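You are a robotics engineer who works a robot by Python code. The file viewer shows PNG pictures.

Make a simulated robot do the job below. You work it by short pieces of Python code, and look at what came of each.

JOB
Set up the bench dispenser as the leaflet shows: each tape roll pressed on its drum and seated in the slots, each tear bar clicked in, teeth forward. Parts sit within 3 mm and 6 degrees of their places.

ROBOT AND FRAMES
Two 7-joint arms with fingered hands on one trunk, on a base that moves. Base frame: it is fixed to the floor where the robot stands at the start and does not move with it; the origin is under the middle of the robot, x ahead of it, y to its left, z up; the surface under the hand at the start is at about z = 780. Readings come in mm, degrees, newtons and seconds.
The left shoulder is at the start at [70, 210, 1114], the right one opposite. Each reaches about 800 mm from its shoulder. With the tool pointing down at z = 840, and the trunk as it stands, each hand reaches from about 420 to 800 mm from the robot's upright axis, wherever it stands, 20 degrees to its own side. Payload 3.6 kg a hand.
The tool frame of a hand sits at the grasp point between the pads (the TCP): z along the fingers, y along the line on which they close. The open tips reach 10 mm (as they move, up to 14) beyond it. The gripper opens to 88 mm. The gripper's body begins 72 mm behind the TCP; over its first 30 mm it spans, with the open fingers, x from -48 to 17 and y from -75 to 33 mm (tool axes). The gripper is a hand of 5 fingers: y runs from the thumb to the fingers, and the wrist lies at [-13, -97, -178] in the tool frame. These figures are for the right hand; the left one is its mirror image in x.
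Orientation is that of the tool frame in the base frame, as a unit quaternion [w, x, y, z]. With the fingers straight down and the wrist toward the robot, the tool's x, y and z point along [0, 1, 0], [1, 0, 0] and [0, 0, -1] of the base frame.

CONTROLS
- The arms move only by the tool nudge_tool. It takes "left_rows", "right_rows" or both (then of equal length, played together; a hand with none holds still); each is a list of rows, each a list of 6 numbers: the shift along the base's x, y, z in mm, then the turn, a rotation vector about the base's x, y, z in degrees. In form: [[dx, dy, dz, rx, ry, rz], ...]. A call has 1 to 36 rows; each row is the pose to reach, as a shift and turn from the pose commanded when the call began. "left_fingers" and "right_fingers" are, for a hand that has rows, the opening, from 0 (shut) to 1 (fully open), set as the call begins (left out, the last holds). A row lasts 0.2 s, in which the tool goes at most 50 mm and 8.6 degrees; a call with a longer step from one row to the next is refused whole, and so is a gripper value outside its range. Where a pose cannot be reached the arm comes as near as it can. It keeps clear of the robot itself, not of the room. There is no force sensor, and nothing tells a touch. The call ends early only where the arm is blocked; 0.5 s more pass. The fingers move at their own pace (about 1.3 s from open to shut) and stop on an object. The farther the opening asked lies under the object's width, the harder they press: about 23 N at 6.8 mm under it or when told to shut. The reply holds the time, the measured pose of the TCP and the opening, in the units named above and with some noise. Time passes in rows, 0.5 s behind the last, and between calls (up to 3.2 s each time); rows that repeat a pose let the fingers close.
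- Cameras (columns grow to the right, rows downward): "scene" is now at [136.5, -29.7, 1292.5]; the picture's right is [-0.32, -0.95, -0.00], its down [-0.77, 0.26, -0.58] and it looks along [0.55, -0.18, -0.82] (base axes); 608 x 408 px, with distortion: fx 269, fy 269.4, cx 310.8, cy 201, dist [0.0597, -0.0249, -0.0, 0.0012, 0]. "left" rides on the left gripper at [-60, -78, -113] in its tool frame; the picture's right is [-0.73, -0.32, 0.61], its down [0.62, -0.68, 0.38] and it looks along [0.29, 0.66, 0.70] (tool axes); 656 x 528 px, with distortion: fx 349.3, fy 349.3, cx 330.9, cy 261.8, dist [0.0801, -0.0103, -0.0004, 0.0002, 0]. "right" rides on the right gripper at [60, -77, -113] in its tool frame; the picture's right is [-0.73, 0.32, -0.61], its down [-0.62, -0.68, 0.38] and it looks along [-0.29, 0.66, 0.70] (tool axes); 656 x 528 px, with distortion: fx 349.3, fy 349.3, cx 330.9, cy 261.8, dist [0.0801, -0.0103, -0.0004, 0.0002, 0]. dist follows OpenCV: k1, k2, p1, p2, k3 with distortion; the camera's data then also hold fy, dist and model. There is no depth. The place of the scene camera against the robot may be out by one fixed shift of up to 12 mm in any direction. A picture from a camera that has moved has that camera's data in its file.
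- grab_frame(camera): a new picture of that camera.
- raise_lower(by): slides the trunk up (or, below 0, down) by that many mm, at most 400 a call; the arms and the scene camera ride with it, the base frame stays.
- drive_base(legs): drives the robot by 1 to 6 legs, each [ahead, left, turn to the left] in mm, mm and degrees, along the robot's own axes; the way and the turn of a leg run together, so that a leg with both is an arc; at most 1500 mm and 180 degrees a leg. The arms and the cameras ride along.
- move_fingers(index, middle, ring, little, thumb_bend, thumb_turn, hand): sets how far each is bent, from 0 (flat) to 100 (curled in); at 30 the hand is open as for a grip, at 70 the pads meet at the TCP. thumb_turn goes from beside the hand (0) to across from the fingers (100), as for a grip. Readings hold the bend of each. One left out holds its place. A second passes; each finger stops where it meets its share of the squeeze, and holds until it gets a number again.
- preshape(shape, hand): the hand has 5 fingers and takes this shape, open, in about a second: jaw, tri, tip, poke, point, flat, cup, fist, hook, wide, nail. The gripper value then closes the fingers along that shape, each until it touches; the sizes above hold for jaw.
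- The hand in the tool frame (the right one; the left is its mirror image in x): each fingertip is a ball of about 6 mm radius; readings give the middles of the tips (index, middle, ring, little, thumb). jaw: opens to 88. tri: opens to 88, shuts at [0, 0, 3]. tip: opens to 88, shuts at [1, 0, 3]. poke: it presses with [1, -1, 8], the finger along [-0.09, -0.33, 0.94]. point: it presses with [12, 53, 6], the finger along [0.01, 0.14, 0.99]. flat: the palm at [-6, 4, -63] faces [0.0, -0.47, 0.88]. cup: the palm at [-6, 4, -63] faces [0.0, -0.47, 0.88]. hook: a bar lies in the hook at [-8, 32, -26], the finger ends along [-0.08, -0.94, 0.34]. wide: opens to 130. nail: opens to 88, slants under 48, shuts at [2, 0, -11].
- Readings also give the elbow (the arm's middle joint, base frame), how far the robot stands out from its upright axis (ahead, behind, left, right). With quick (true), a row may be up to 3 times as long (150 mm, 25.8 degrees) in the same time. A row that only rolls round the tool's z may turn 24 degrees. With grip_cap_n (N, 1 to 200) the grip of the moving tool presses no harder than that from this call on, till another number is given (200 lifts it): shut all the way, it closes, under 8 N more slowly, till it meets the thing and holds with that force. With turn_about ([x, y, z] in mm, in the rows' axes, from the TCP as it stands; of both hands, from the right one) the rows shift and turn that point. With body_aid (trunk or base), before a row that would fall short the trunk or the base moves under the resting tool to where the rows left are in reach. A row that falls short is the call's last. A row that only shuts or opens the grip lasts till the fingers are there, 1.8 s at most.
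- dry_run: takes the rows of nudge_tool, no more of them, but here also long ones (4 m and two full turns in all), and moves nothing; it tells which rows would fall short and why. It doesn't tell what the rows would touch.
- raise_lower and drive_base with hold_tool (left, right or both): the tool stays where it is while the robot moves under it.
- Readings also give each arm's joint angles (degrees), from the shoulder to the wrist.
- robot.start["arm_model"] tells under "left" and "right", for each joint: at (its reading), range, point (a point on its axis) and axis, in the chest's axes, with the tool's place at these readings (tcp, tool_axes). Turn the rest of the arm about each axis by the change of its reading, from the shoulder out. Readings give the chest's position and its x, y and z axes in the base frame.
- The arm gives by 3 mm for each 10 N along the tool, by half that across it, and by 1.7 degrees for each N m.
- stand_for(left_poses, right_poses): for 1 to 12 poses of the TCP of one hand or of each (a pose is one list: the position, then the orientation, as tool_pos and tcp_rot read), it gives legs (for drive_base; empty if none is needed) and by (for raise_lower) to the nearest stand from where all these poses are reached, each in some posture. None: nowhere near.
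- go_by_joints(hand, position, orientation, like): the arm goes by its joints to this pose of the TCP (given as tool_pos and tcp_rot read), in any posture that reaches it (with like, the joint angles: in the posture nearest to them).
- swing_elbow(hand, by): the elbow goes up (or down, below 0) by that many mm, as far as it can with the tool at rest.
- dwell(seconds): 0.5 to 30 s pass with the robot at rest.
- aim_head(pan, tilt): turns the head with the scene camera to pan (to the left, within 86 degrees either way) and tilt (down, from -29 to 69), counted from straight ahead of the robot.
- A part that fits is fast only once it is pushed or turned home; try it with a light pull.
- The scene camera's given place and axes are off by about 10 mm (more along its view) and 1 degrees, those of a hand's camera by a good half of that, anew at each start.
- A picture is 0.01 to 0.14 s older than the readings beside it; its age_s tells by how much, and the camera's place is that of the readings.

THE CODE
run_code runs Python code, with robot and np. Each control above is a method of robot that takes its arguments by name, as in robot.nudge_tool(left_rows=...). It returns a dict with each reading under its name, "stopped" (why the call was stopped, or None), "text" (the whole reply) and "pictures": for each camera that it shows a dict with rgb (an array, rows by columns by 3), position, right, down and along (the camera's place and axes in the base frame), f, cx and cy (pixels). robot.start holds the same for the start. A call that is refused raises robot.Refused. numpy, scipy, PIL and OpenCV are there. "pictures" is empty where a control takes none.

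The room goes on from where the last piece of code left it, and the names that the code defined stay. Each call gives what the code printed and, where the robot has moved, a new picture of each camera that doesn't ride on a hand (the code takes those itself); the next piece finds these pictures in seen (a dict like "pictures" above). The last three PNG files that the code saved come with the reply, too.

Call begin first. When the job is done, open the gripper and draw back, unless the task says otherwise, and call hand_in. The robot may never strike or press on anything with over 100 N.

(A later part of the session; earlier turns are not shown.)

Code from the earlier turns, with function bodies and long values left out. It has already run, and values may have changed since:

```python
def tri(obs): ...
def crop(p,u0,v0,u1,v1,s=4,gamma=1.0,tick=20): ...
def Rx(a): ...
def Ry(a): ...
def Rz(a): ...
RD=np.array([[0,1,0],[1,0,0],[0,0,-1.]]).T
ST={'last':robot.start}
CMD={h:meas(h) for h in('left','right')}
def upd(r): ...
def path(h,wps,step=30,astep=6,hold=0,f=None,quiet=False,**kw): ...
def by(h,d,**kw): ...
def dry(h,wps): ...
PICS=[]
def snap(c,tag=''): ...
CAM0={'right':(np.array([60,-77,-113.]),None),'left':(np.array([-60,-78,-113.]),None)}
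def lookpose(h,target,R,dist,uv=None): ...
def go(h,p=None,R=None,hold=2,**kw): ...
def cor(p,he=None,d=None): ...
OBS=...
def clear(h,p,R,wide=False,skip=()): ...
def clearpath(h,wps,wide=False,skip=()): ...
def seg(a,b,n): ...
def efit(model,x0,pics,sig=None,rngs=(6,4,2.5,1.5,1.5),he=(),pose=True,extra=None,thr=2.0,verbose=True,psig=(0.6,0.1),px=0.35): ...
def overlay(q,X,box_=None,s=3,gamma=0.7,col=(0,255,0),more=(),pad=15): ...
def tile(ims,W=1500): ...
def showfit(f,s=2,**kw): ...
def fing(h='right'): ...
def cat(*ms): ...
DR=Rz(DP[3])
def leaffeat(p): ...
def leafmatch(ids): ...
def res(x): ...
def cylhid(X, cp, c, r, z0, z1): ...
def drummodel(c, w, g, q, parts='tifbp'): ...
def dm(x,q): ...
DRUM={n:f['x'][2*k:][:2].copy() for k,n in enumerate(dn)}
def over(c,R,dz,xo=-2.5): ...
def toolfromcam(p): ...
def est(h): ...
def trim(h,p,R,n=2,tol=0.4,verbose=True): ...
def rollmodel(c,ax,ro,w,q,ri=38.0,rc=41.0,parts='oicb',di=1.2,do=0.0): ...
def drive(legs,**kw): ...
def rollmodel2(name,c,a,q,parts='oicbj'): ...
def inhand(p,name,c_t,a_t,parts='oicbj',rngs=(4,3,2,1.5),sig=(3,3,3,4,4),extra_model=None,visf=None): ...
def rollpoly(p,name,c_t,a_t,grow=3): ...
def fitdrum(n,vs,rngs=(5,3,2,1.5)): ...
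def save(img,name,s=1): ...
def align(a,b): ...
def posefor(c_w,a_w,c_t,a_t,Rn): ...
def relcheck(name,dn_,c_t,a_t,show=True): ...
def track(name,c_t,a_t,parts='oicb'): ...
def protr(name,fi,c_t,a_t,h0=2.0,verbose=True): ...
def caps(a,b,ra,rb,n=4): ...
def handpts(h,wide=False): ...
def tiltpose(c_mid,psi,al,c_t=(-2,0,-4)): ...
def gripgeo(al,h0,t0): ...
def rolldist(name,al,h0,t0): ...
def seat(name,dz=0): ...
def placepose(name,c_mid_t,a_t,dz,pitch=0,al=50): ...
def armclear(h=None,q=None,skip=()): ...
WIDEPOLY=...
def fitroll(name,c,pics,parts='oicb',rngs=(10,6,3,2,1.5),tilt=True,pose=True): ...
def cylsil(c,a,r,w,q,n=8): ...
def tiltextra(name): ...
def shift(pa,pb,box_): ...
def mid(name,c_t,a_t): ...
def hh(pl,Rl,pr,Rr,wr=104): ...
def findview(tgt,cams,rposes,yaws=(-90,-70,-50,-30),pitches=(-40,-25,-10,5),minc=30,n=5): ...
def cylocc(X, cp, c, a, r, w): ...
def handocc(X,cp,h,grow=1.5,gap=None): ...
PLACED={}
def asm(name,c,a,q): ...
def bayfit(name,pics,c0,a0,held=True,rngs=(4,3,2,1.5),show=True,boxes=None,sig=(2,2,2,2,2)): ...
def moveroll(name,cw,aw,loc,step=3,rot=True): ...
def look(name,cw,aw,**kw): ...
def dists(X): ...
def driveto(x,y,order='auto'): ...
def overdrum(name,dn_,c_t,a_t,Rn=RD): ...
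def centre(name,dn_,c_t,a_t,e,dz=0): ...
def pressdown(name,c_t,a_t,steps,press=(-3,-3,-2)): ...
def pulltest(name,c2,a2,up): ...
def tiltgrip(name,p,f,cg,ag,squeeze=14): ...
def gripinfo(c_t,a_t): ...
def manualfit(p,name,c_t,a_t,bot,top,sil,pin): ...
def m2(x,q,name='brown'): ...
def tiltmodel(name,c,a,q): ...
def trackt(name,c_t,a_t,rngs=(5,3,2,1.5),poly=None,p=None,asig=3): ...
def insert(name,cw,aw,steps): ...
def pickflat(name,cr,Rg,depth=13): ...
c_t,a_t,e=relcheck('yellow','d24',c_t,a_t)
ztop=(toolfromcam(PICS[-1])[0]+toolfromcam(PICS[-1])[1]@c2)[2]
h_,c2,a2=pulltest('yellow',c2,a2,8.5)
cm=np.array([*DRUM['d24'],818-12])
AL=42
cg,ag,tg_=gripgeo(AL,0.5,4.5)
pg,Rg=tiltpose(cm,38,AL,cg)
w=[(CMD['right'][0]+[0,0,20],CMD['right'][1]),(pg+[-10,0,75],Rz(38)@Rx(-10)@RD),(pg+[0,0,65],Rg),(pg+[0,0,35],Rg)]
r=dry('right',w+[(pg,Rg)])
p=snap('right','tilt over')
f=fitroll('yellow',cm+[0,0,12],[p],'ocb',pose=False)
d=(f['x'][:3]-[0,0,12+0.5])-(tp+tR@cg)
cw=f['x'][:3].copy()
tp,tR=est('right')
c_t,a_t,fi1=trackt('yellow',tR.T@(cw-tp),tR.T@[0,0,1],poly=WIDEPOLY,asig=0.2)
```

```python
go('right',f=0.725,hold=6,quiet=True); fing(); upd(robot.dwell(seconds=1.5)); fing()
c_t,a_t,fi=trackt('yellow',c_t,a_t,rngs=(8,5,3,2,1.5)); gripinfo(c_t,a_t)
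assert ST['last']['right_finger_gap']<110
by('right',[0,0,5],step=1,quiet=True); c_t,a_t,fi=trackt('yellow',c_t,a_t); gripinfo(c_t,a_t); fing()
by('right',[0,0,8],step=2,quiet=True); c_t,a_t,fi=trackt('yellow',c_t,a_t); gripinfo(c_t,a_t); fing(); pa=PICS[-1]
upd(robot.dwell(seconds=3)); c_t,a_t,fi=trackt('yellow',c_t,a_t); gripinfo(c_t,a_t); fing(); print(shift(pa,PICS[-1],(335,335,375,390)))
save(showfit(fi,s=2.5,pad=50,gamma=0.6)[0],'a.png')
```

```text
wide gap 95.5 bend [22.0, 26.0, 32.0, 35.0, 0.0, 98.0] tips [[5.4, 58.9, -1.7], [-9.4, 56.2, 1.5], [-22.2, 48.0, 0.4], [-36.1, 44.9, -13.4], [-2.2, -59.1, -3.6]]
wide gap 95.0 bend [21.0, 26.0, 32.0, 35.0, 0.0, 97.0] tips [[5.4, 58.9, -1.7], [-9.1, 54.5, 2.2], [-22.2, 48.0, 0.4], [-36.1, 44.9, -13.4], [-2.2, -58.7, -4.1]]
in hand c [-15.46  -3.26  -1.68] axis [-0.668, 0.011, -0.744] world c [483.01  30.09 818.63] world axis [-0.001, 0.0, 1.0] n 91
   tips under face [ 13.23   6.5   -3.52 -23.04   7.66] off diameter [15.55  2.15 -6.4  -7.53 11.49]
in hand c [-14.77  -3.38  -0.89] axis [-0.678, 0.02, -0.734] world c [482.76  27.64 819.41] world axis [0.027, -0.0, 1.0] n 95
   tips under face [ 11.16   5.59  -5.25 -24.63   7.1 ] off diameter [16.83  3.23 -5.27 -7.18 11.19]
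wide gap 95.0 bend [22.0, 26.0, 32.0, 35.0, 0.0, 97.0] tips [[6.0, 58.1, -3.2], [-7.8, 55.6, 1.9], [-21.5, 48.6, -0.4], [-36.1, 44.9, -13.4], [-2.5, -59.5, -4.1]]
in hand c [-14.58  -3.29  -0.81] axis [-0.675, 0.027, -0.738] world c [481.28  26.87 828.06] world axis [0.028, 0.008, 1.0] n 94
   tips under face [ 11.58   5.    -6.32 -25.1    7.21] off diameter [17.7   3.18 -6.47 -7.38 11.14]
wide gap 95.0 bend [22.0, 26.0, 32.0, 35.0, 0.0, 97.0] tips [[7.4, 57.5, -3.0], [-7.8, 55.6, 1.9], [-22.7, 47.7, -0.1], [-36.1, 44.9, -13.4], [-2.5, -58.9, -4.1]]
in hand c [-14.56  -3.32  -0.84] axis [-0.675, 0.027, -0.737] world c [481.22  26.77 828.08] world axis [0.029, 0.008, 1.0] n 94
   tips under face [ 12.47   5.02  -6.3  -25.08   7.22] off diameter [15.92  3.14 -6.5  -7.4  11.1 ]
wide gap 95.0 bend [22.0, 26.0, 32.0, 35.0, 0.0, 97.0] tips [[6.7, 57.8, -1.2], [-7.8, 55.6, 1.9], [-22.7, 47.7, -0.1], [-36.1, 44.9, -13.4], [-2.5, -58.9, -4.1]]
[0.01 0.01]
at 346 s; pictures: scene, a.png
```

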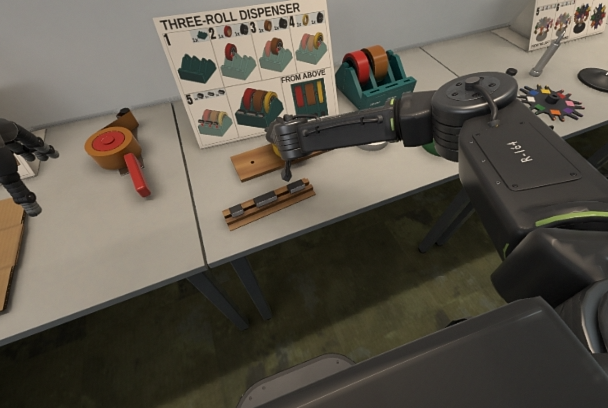

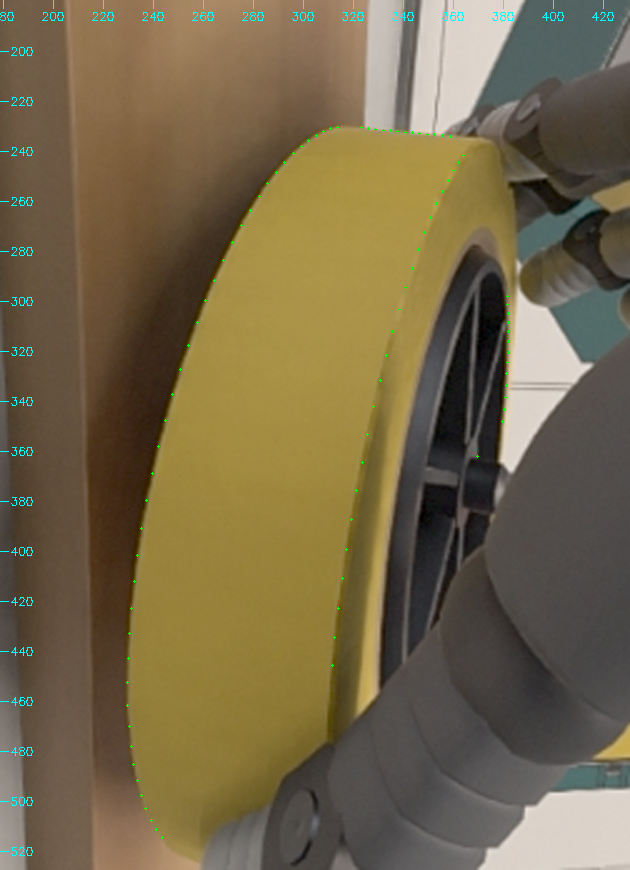

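```python
OBS.pop('d24')
by('right',[0,0,25],step=5,quiet=True); by('right',[-25,0,60],step=10,quiet=True)
pp,Rp=placepose('yellow',mid('yellow',c_t,a_t),a_t,90,5,AL)
w=[(np.array([425,-50,925.]),Rz(22)@Rx(0)@RD),(np.array([395,-130,955.]),Rp)]
print(clearpath('right',w,104)); r=dry('right',w); assert 'every row' in r['text']
path('right',w,hold=2,step=25,astep=5); fing()
c_t,a_t,fi=trackt('yellow',c_t,a_t,rngs=(8,5,3,2,1.5)); gripinfo(c_t,a_t); pa=PICS[-1]
upd(robot.dwell(seconds=2)); c_t,a_t,fi=trackt('yellow',c_t,a_t); print(shift(pa,PICS[-1],(335,335,375,390)))
save(showfit(fi,s=2.5,pad=50)[0],'a.png')
```

```text
('rack', (92.6, 28), 0)
every row is in reach
right fingertips at the last pose, as now bent (base frame): [[451.0, -122.0, 965.0], [451.0, -129.0, 953.0], [444.0, -141.0, 942.0], [445.0, -161.0, 942.0], [336.0, -141.0, 952.0]]
t=354.2 right pos [ 393.6 -131.6  954.2] err [-1.4 -1.6 -0.8] rot err [ 0.22 -0.15  0.  ] gap 95.0 J [69.1, 69.5, -75.1, 79.0, 138.2, -44.1, -9.9] stop None
wide gap 95.0 bend [23.0, 27.0, 34.0, 35.0, 0.0, 98.0] tips [[6.1, 56.8, -1.0], [-7.8, 55.6, 1.9], [-22.9, 46.0, 0.2], [-36.1, 44.9, -13.4], [-1.9, -59.1, -4.1]]
in hand c [-15.52  -4.92  -1.93] axis [-0.674, 0.031, -0.738] world c [ 391.57 -142.82  945.23] world axis [0.132, -0.991, -0.002] n 85
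   tips under face [ 13.33   6.13  -5.01 -23.91   9.29] off diameter [15.33  3.11 -6.89 -7.45 11.51]
in hand c [-15.55  -5.05  -2.28] axis [-0.672, 0.03, -0.74] world c [ 391.44 -142.91  945.31] world axis [0.131, -0.991, 0.002] n 85
[-0.01  0.02]
at 356 s; pictures: scene, a.png
```

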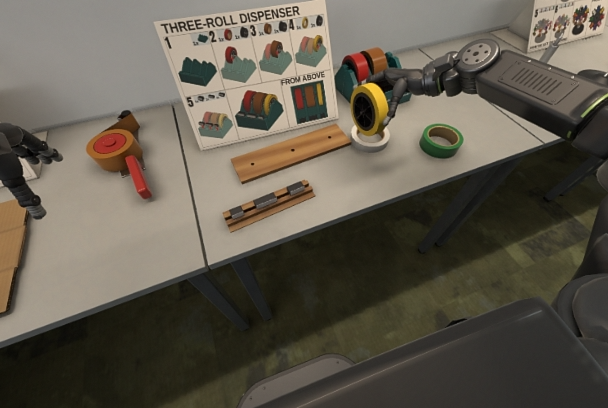

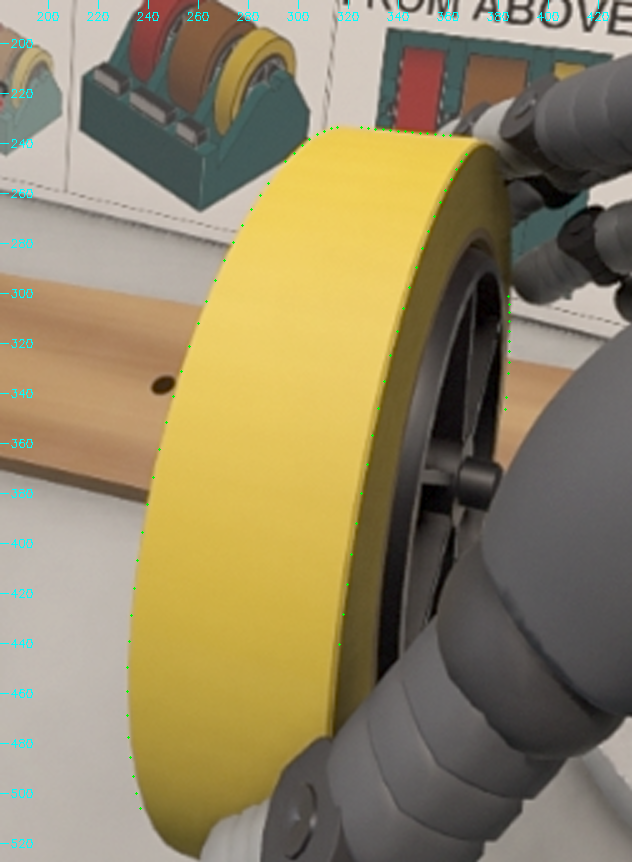

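```python
driveto(5,-160); fing()
c_t,a_t,fi=trackt('yellow',c_t,a_t); gripinfo(c_t,a_t)
pp,Rp=placepose('yellow',mid('yellow',c_t,a_t),a_t,85,7,AL)
wr=[(np.array([pp[0]-30,pp[1]-40,max(pp[2]+5,CMD['right'][0][2])]),Rp),(pp,Rp)]
print(pp,clearpath('right',wr,104),clear('right',pp-[0,0,85],Rp,108)); dry('right',wr+[(pp-[0,0,88],Rp)])
cams=[(x,y,z) for x in(440,480) for y in(-310,-280,-250) for z in(985,1030)]
o=findview(seat('yellow',25)+[0,15,0],cams,[(pp,Rp),(pp-[0,0,85],Rp)],yaws=(-70,-55,-40,-25),pitches=(-40,-25),n=10)
```

```text
base [-184.7  198.4   -0.7] -> [   7.6 -164.6   -0.9] None
wide gap 95.0 bend [23.0, 27.0, 34.0, 35.0, 0.0, 98.0] tips [[6.1, 56.8, -1.0], [-7.8, 55.6, 1.9], [-22.9, 46.0, 0.2], [-36.1, 44.9, -13.4], [-1.9, -59.1, -4.1]]
in hand c [-15.85  -3.9   -0.72] axis [-0.671, 0.026, -0.741] world c [ 581.63 -504.05  943.71] world axis [0.125, -0.992, 0.0] n 92
   tips under face [ 12.97   5.82  -5.33 -24.24   8.28] off diameter [16.45  4.2  -5.84 -6.49 12.6 ]
[ 702.24 -362.78  950.19] ('in_brown', (56.6, 28), 12) [('disp', (6.4, 28)), ('in_brown', (28.7, 28))]
every row is in reach
right fingertips at the last pose, as now bent (base frame): [[757.0, -355.0, 874.0], [757.0, -362.0, 861.0], [751.0, -374.0, 851.0], [752.0, -393.0, 850.0], [644.0, -374.0, 856.0]]
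247 64 (480, -310, 985) (-25, -40, 20) [ 625.15 -271.03  968.18] (527, 277) [ 102.   -1. -121.   90.   16.  -72.  103.]
247 48 (480, -310, 985) (-25, -25, 20) [ 617.65 -267.53  938.97] (447, 214) [ 103.   -2. -120.   86.   33.  -64.   92.]
247 46 (480, -310, 985) (-40, -40, 20) [ 630.29 -309.92  968.18] (470, 351) [  98.    2. -118.   87.    6.  -56.   99.]
253 63 (480, -280, 985) (-25, -40, 20) [ 625.15 -241.03  968.18] (557, 236) [ 102.    5. -121.   95.   13.  -73.  103.]
253 56 (480, -280, 985) (-40, -40, 20) [ 630.29 -279.92  968.18] (492, 312) [  98.    8. -117.   92.    3.  -56.   99.]
253 51 (480, -280, 985) (-25, -40, 0) [ 626.34 -280.79  946.87] (450, 313) [  92.   11. -113.   91.    2.  -54.  109.]
253 48 (480, -280, 985) (-25, -25, 20) [ 617.65 -237.53  938.97] (469, 172) [ 104.    4. -121.   92.   31.  -65.   92.]
263 55 (480, -250, 985) (-55, -40, 20) [ 625.19 -288.82  968.18] (458, 348) [  92.   15. -110.   91.   -6.  -37.   92.]
263 55 (480, -250, 985) (-40, -40, 20) [ 630.29 -249.92  968.18] (513, 273) [  98.   13. -117.   96.    1.  -56.   98.]
263 49 (480, -250, 985) (-40, -25, 20) [ 623.95 -244.61  938.97] (435, 212) [ 101.   10. -119.   93.   23.  -49.   84.]
at 360 s; pictures: scene
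```

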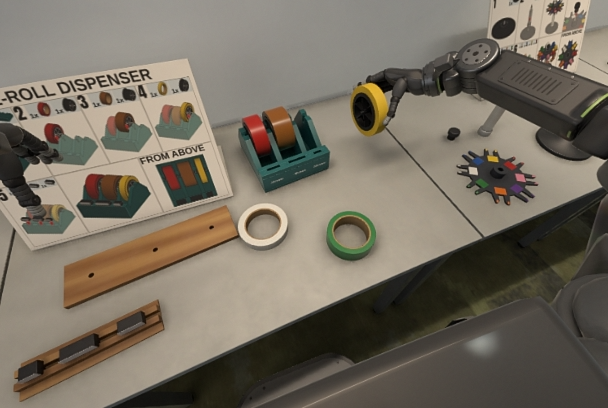

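```python
Rl=Rz(-36)@Ry(-40)@Rx(20)@RD; pl=np.array([465,-295,990.])-Rl@CAM0['left'][0]
wl=[(np.array([520,-110,1020.]),Rz(-20)@Ry(-20)@Rx(10)@RD),(pl,Rl)]
print(clearpath('left',wl),hh(pl,Rl,pp,Rp)); r=dry('left',wl); assert 'every row' in r['text']
path('right',wr,step=25,hold=0); path('left',wl,hold=2,step=40,astep=8); print(armclear('left'))
c_t,a_t,fi=trackt('yellow',c_t,a_t); gripinfo(c_t,a_t); pR=PICS[-1]; pL=snap('left','obs'); tp,tR=toolfromcam(pR)
xb,cw,aw=bayfit('yellow',[pL,pR],tp+tR@c_t,tR@a_t,rngs=(5,4,3,2,1.5))
```

```text
('in_red', (72.9, 28), 25) 69.62222830885055
every row is in reach
left fingertips at the last pose, as now bent (base frame): [[644.0, -311.0, 1004.0], [650.0, -299.0, 1007.0], [653.0, -286.0, 1013.0], [646.0, -273.0, 1027.0], [584.0, -262.0, 942.0]]
t=363.3 right pos [ 703.9 -364.1  950. ] err [ 1.66 -1.32 -0.19] rot err [-0.14  0.16 -0.18] gap 90.1 J [75.5, 40.3, -77.7, 55.7, 129.9, -39.9, -4.3] stop None
t=366.9 left pos [ 612.3 -283.8  975.2] err [-2.62  0.64  2.02] rot err [ 0.09 -0.07 -0.1 ] gap 88.0 J [100.1, 5.8, -117.0, 95.9, 7.7, -64.7, 98.8] stop None
('disp', 138)
in hand c [-16.32  -5.15  -1.34] axis [-0.654, 0.032, -0.756] world c [ 701.63 -377.63  938.71] world axis [0.13, -0.991, 0.024] n 13
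   tips under face [ 14.04   5.25  -6.67 -27.18  13.94] off diameter [14.59  3.4  -4.68 -4.68 10.8 ]
yellow rel to seat (back,left,up, yaw, roll) [-1.41 -4.1  84.17 -0.49  1.03] sd [0.37 0.18 0.18 0.18 0.18] [158, 17]
at 367 s; pictures: scene, a.png
```

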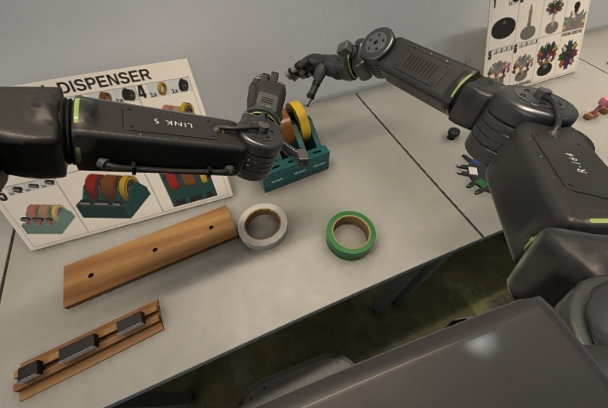

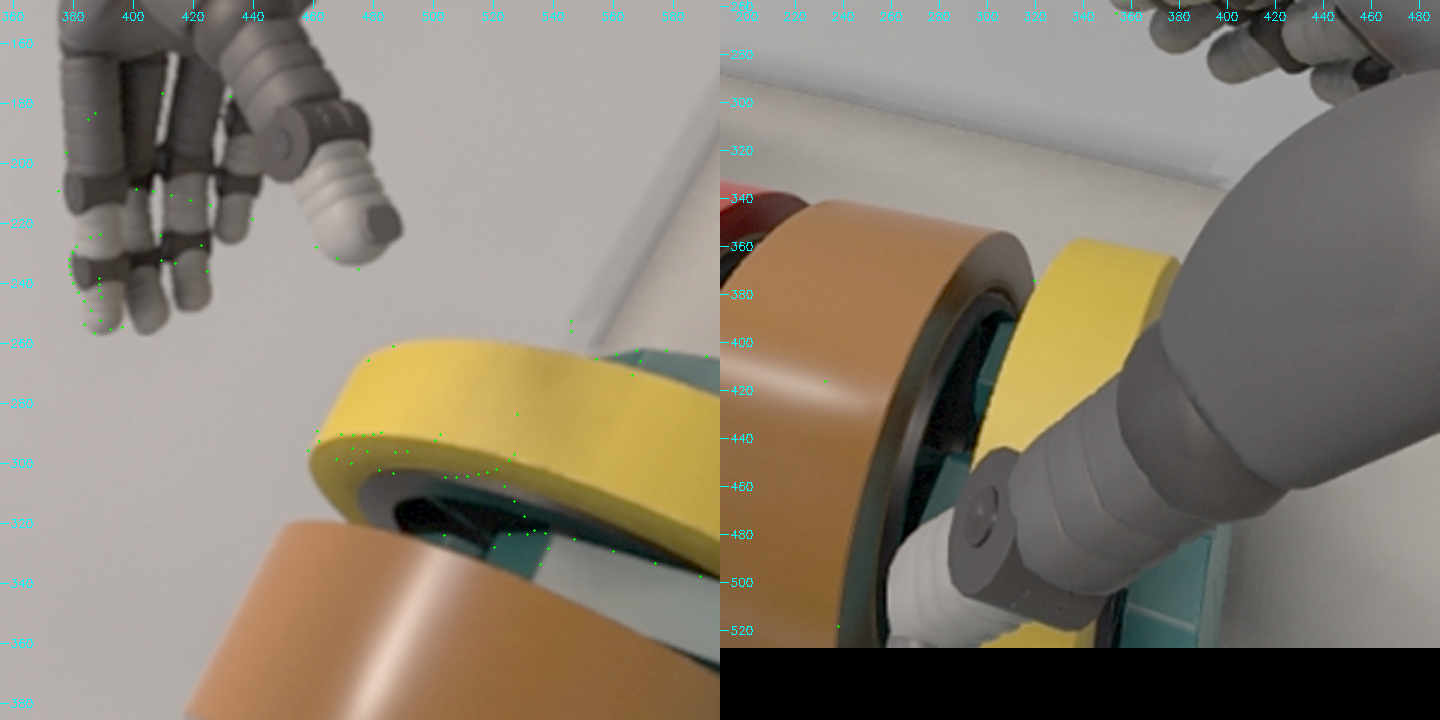

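```python
fing()
go('right',f=1.0,hold=3,quiet=True)
by('right',[0,-45,5],step=12)
pL=snap('left','obs'); pR=snap('right','obs'); pR['poly']=WIDEPOLY
a0=-DR[:,1]; xb,cw,aw=bayfit('yellow',[pL,pR],seat('yellow')+a0*12,a0,rngs=(8,5,4,3,2,1.5),sig=(3,3,3,3,3))
save(tile([crop(pL,380,150,656,450,3,0.6),crop(pR,100,250,420,528,3,0.6)],1900),'b.png')
```

```text
wide gap 90.8 bend [27.0, 28.0, 27.0, 27.0, 23.0, 97.0] tips [[5.1, 52.5, 1.1], [-9.1, 53.3, 1.8], [-23.0, 54.3, -1.9], [-36.5, 50.8, -17.5], [0.0, -52.6, 1.0]]
t=371.8 right pos [ 701.9 -408.8  953.5] err [-0.34 -1.02 -1.69] rot err [-0.03  0.06 -0.13] gap 129.8 J [74.6, 42.2, -73.8, 51.4, 131.3, -46.0, -9.0] stop None
yellow rel to seat (back,left,up, yaw, roll) [ 0.    0.43  0.08  0.2  -0.49] sd [0.18 0.16 0.15 0.12 0.18] [176, 145]
at 372 s; pictures: scene, a.png, b.png
```

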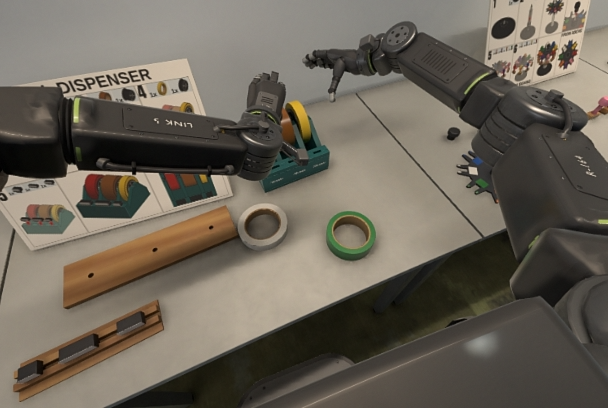

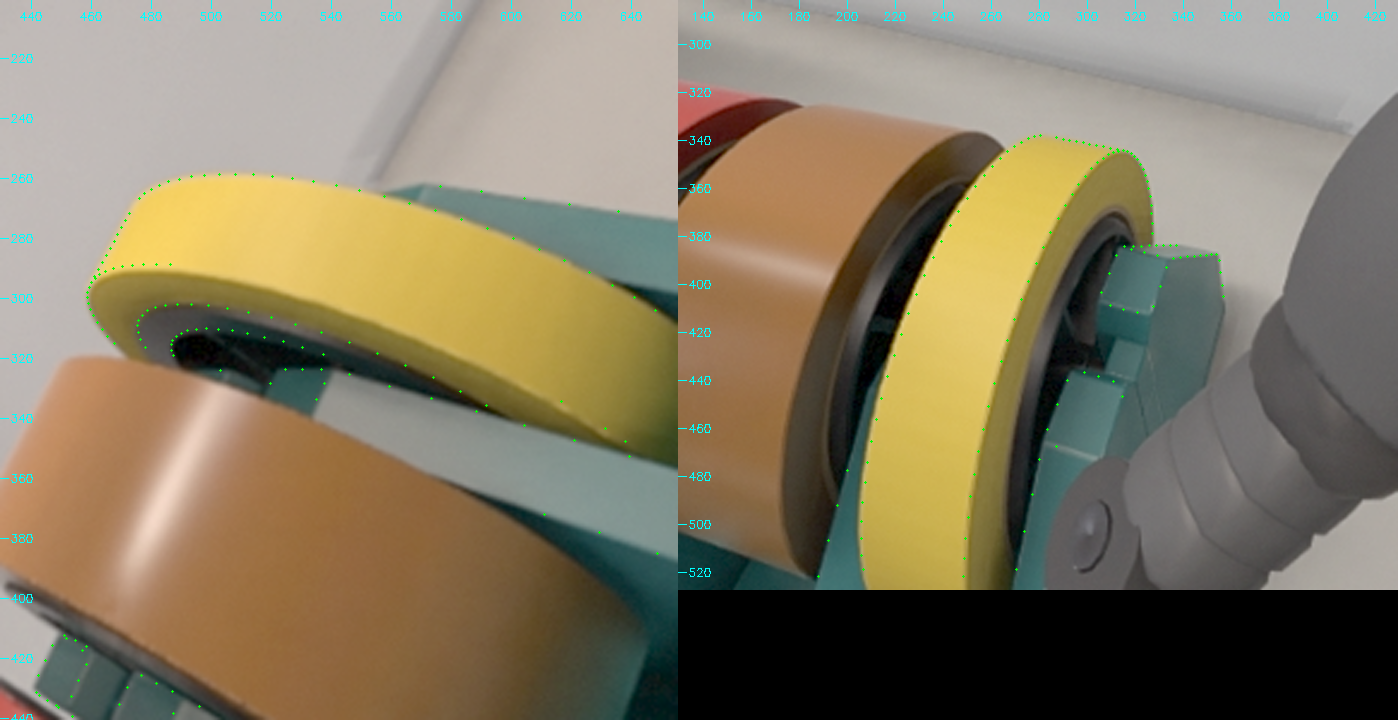

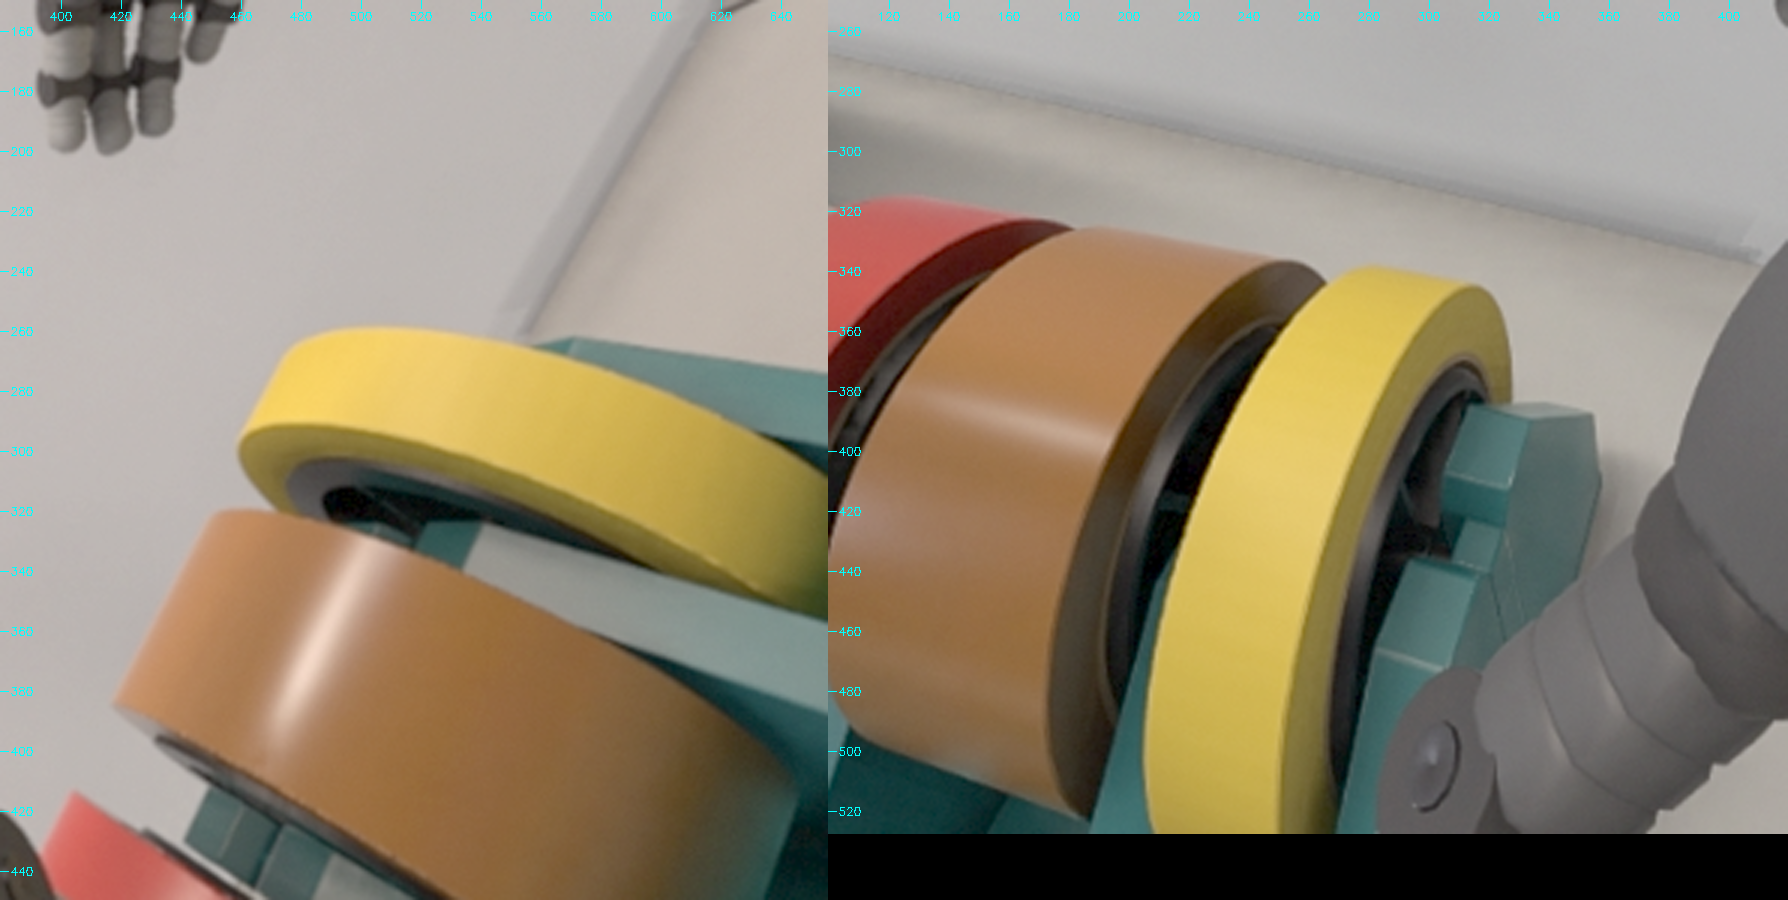

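```python
PLACED['yellow']=(cw,aw)
wl=[(np.array([520,-110,1020.]),Rz(-20)@Ry(-20)@Rx(10)@RD),(np.array([475,70,1030.]),RD)]
print(clearpath('left',wl)); path('left',wl,step=40,astep=8)
wr=[(np.array([640,-420,985.]),Rx(30)@RD),(np.array([540,-400,960.]),RD)]
print(clearpath('right',wr,True)); path('right',wr,step=30)
upd(robot.preshape(shape='jaw',hand='right'))
driveto(-230,330); print(CMD['right'][0])
VB_=[(lookpose('right',[340,150,800],RD,210,(150,330)),RD),
     (lookpose('right',[335,215,800],Rz(20)@Ry(-30)@RD,170,(200,330)),Rz(20)@Ry(-30)@RD),
     (lookpose('right',[345,150,800],Rz(20)@Ry(-35)@Rx(-20)@RD,170,(200,330)),Rz(20)@Ry(-35)@Rx(-20)@RD),
     (lookpose('right',[355,70,800],Rz(50)@Ry(-15)@RD,170,(200,300)),Rz(50)@Ry(-15)@RD),
     (lookpose('right',[350,110,800],Rz(-35)@RD,190,(180,300)),Rz(-35)@RD)]
for v in VB_: print(v[0],v[0]+v[1]@CAM0['right'][0],clear('right',*v))
print(clearpath('right',VB_)); dry('right',VB_)
```

```text
('in_red', (80.5, 28), 0)
t=374.6 left pos [ 474.5   70.1 1033.9] err [-0.5  0.1  3.9] rot err [-0.32 -0.16 -0.32] gap 88.0 J [131.2, 68.1, -118.8, 129.9, 74.3, -70.1, 64.9] stop None
('disp', (79.4, 14), 0)
t=377.5 right pos [ 537.  -400.8  959.5] err [-3.  -0.8 -0.5] rot err [-0.08  0.08  0.16] gap 129.8 J [106.8, 59.9, -109.1, 116.3, 62.3, -62.6, 64.0] stop None
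base [   7.5 -164.6   -0.9] -> [-233.4  327.    -0.7] None
[297.5   88.   958.47]
[351.77  96.25 886.49] [274.04 156.16 999.28] [('rack', (64.8, 28)), ('board', (89.4, 7))]
[339.34 175.75 844.79] [202.6  189.73 903.59] [('rack', (-1.0, 28)), ('table', (29.6, 28))]
[334.17 123.51 852.4 ] [195.81 174.11 877.85] [('rack', (9.4, 28)), ('table', (33.7, 28))]
[386.74  35.32 839.73] [273.81  -6.05 928.55] [('rack', (23.3, 28)), ('table', (36.4, 28))]
[320.26  66.68 860.65] [290.95 160.34 973.43] [('rack', (36.7, 7)), ('table', (68.7, 7))]
('rack', (-1.0, 28), 15)
right hand would fall short: row 5 (row 5: joint 3 at its end (1 is at the shoulder); short by 56.0 mm and 64.0 degrees; another posture of the arm reaches the last pose; with body_aid the robot looks for a place from which the rows are in reach)
right fingertips at the last pose, as now bent (base frame): [[364.0, 43.0, 858.0], [356.0, 31.0, 857.0], [347.0, 20.0, 860.0], [339.0, 9.0, 877.0], [279.0, 96.0, 859.0]]
at 383 s; pictures: scene
```

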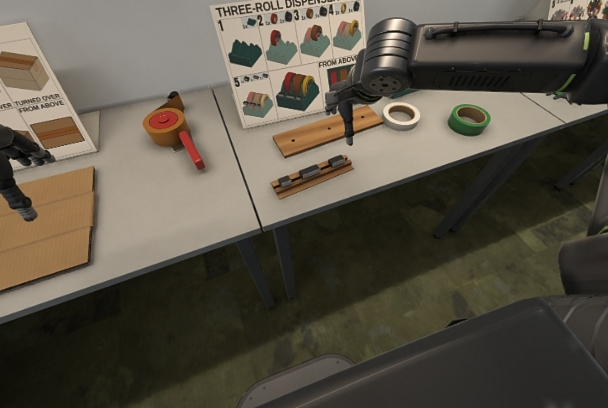

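```python
VB_=[VB_[0],(VB_[1][0]+[0,0,25],VB_[1][1]),(VB_[2][0]+[0,0,15],VB_[2][1]),(VB_[3][0]+[0,0,10],VB_[3][1])]
print(clearpath('right',VB_)); r=dry('right',VB_); assert 'every row' in r['text']
bids=[]
for v in VB_:
    go('right',*v,f=1.0); p=snap('right','bars'); bids.append(p['id'])
print(bids,armclear())
save(tile([crop(PICS[i],0,130,360,528,s=2.2,gamma=0.7) for i in bids],1700),'a.png')
```

```text
('rack', (15.5, 28), 30)
every row is in reach
right fingertips at the last pose, as now bent (base frame): [[414.0, 76.0, 860.0], [425.0, 67.0, 859.0], [435.0, 58.0, 862.0], [442.0, 45.0, 879.0], [355.0, -1.0, 835.0]]
t=386.7 right pos [351.1  97.  885.4] err [-0.67  0.75 -1.09] rot err [-0.    0.16  0.  ] gap 80.5 J [96.0, 50.7, -109.9, 101.3, 56.3, -53.6, 65.0] stop None
t=389.2 right pos [340.3 176.2 869.4] err [ 0.96  0.45 -0.39] rot err [0.23 0.17 0.13] gap 80.5 J [75.1, 54.8, -101.4, 112.9, -3.3, -38.6, 90.6] stop None
t=390.6 right pos [334.2 124.2 867.2] err [ 0.03  0.69 -0.2 ] rot err [ 0.03 -0.07 -0.06] gap 80.5 J [72.4, 55.8, -103.9, 117.4, -16.5, -59.7, 87.6] stop None
t=393.0 right pos [385.5  36.5 850.2] err [-1.24  1.18  0.47] rot err [-0.03 -0.17  0.11] gap 80.5 J [101.7, 46.3, -140.7, 69.8, 9.7, 31.4, 82.4] stop None
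[161, 162, 163, 164] ('rack', 148)
at 393 s; pictures: scene, a.png
```

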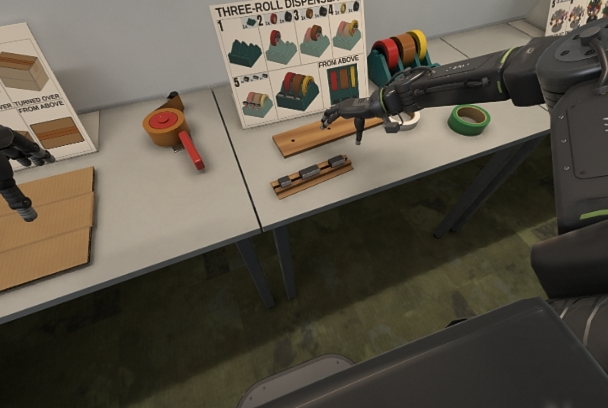

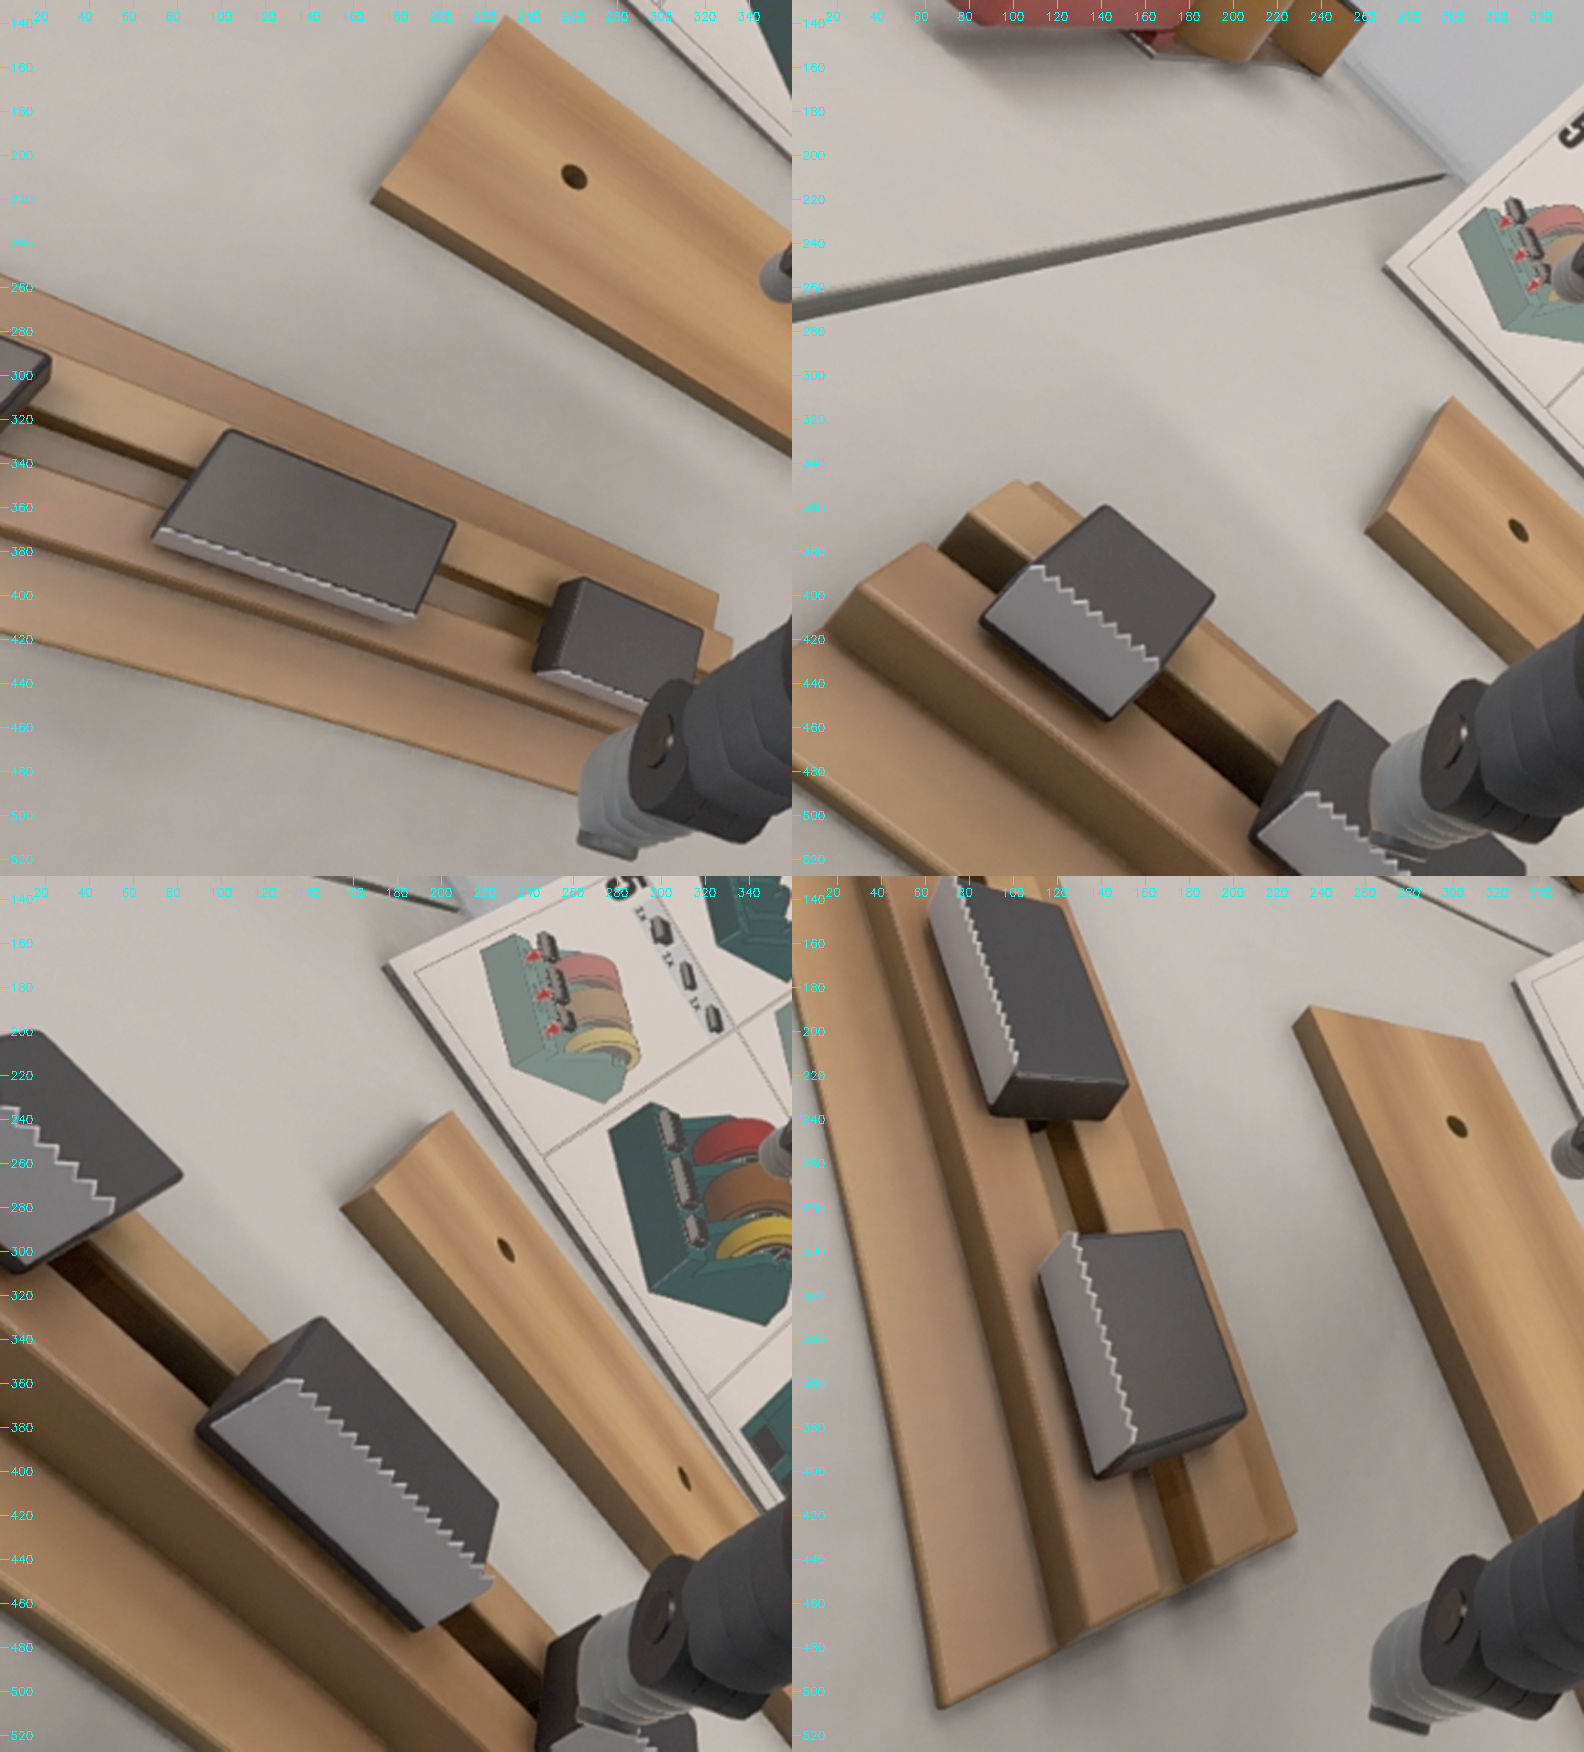

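```python
C={i:cor(PICS[i]) for i in bids}
pts={'L_tbl':{161:(105,325),163:(146,330),162:(247.7,448)},'L_tbr':{161:(207,367),163:(226.8,415),164:(152.7,224)},'L_bfl':{163:(89,380.5),162:(207,511)},'L_bfr':{163:(188,473.6),164:(90,239)},'L_teeth':{161:(73,369.5),163:(130.5,358.6),162:(233,490)},
'S_tbl':{162:(142,359),163:(18,200)},'S_tbr':{161:(23,292),162:(192,401),163:(83,266)},'M_tbl':{161:(265,392),164:(178,291)},'M_tbr':{161:(319.5,415.5),164:(207,374)}}
BP={}
for k,o in pts.items():
    X,e=tri([(C[i],np.array(uv)-0.3) for i,uv in o.items()]); BP[k]=X; print(k,X,np.round(e,1),Rz(-8)@X)
```

```text
L_tbl [335.09 169.42 809.3 ] [0.8 2.  2.8] [355.4  121.14 809.3 ]
L_tbr [342.   119.98 810.46] [1.4 0.8 1.4] [355.37  71.22 810.46]
L_bfl [308.02 167.69 803.75] [0.2 0.1] [328.36 123.19 803.75]
L_bfr [321.5  116.48 797.6 ] [1.1 0.8] [334.58  70.6  797.6 ]
L_teeth [313.89 166.08 812.95] [1.3 2.4 3.6] [333.94 120.78 812.95]
S_tbl [320.29 224.96 814.57] [0.4 0.6] [348.48 178.19 814.57]
S_tbr [330.38 200.5  809.31] [1.1 3.1 2.2] [355.07 152.57 809.31]
M_tbl [347.88  85.12 809.33] [0.6 0.8] [356.34  35.88 809.33]
M_tbr [353.6   47.19 809.49] [1.  1.6] [356.73  -2.48 809.49]
at 393 s; pictures: none, as the robot has not moved
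```

```python
BW={'S':24,'L':48,'M':36}; BG=dict(D=21.6,e=2.6,H=12.0)
def barmodel(c,R,w,q,g=None,tongue=None):
    # c: middle of the top face; R: columns back, left, up
    g=g or BG; d=g['D']/2; l=(w+g['e'])/2; H=g['H']; cp=R.T@(q['position']-c); out=[]; k=0.25
    def add(a,b,n,v):
        X,T_=seg(a,b,n); out.append((X@R.T+c,T_@R.T,np.full(n,bool(v))))
    top=cp[2]>0; back=cp[0]>d; front=cp[0]<-d; left=cp[1]>l; right=cp[1]<-l; bot=cp[2]<-H; nl=int(w/2)
    add((d-k,-l+2,-k),(d-k,l-2,-k),nl,top or back)
    add((-d+3,l-k,-k),(d-2,l-k,-k),9,top or left); add((-d+3,-l+k,-k),(d-2,-l+k,-k),9,top or right)
    add((-d+k,-l+2,-H+k),(-d+k,l-2,-H+k),nl,front or bot); add((d-k,-l+2,-H+k),(d-k,l-2,-H+k),nl,back or bot)
    add((-d+2,l-k,-H+k),(d-2,l-k,-H+k),9,left or bot); add((-d+2,-l+k,-H+k),(d-2,-l+k,-H+k),9,right or bot)
    add((-d+k,l-k,-H+2),(-d+k,l-k,-1),5,front!=left); add((-d+k,-l+k,-H+2),(-d+k,-l+k,-1),5,front!=right)
    add((d-k,l-k,-H+2),(d-k,l-k,-1),5,back!=left); add((d-k,-l+k,-H+2),(d-k,-l+k,-1),5,back!=right)
    return cat(*out)
def mk(a,b):
    m=(BP[a]+BP[b])/2; return (m+Rz(8)@[-10.8,0,0])[:2]
BARS={'L':np.r_[mk('L_tbl','L_tbr'),8],'M':np.r_[mk('M_tbl','M_tbr'),8],'S':np.r_[(BP['S_tbr']+Rz(8)@[-10.8,13.3,0])[:2],8]}
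bn=['S','L','M']
def bm(x,q): return cat(*[barmodel(np.r_[x[3*k:3*k+2],x[9]],Rz(x[3*k+2]),BW[n],q,dict(D=x[10],e=x[11],H=x[12])) for k,n in enumerate(bn)])
f=efit(bm,np.r_[BARS['S'],BARS['L'],BARS['M'],809.6,21.6,2.6,12],[PICS[i] for i in bids],sig=np.full(13,2.),rngs=(5,4,3,2,1.5))
save(tile([overlay(q,bm(f['x'],q)[0][d[0]],(0,130,360,528),s=2.2) for q,d in zip(f['cams'],f['data'])],1700),'a.png')
```

```text
x [317.93 212.05   8.5  328.19 143.41   8.59 340.04  64.4    8.54 810.8   20.83   3.65  13.77] 
sd [0.41 0.41 0.23 0.41 0.32 0.12 0.44 0.38 0.19 0.52 0.1  0.14 0.1 ] 
 [(111, 0.09), (67, 0.1), (129, 0.15), (207, 0.11)]
at 393 s; pictures: a.png
```

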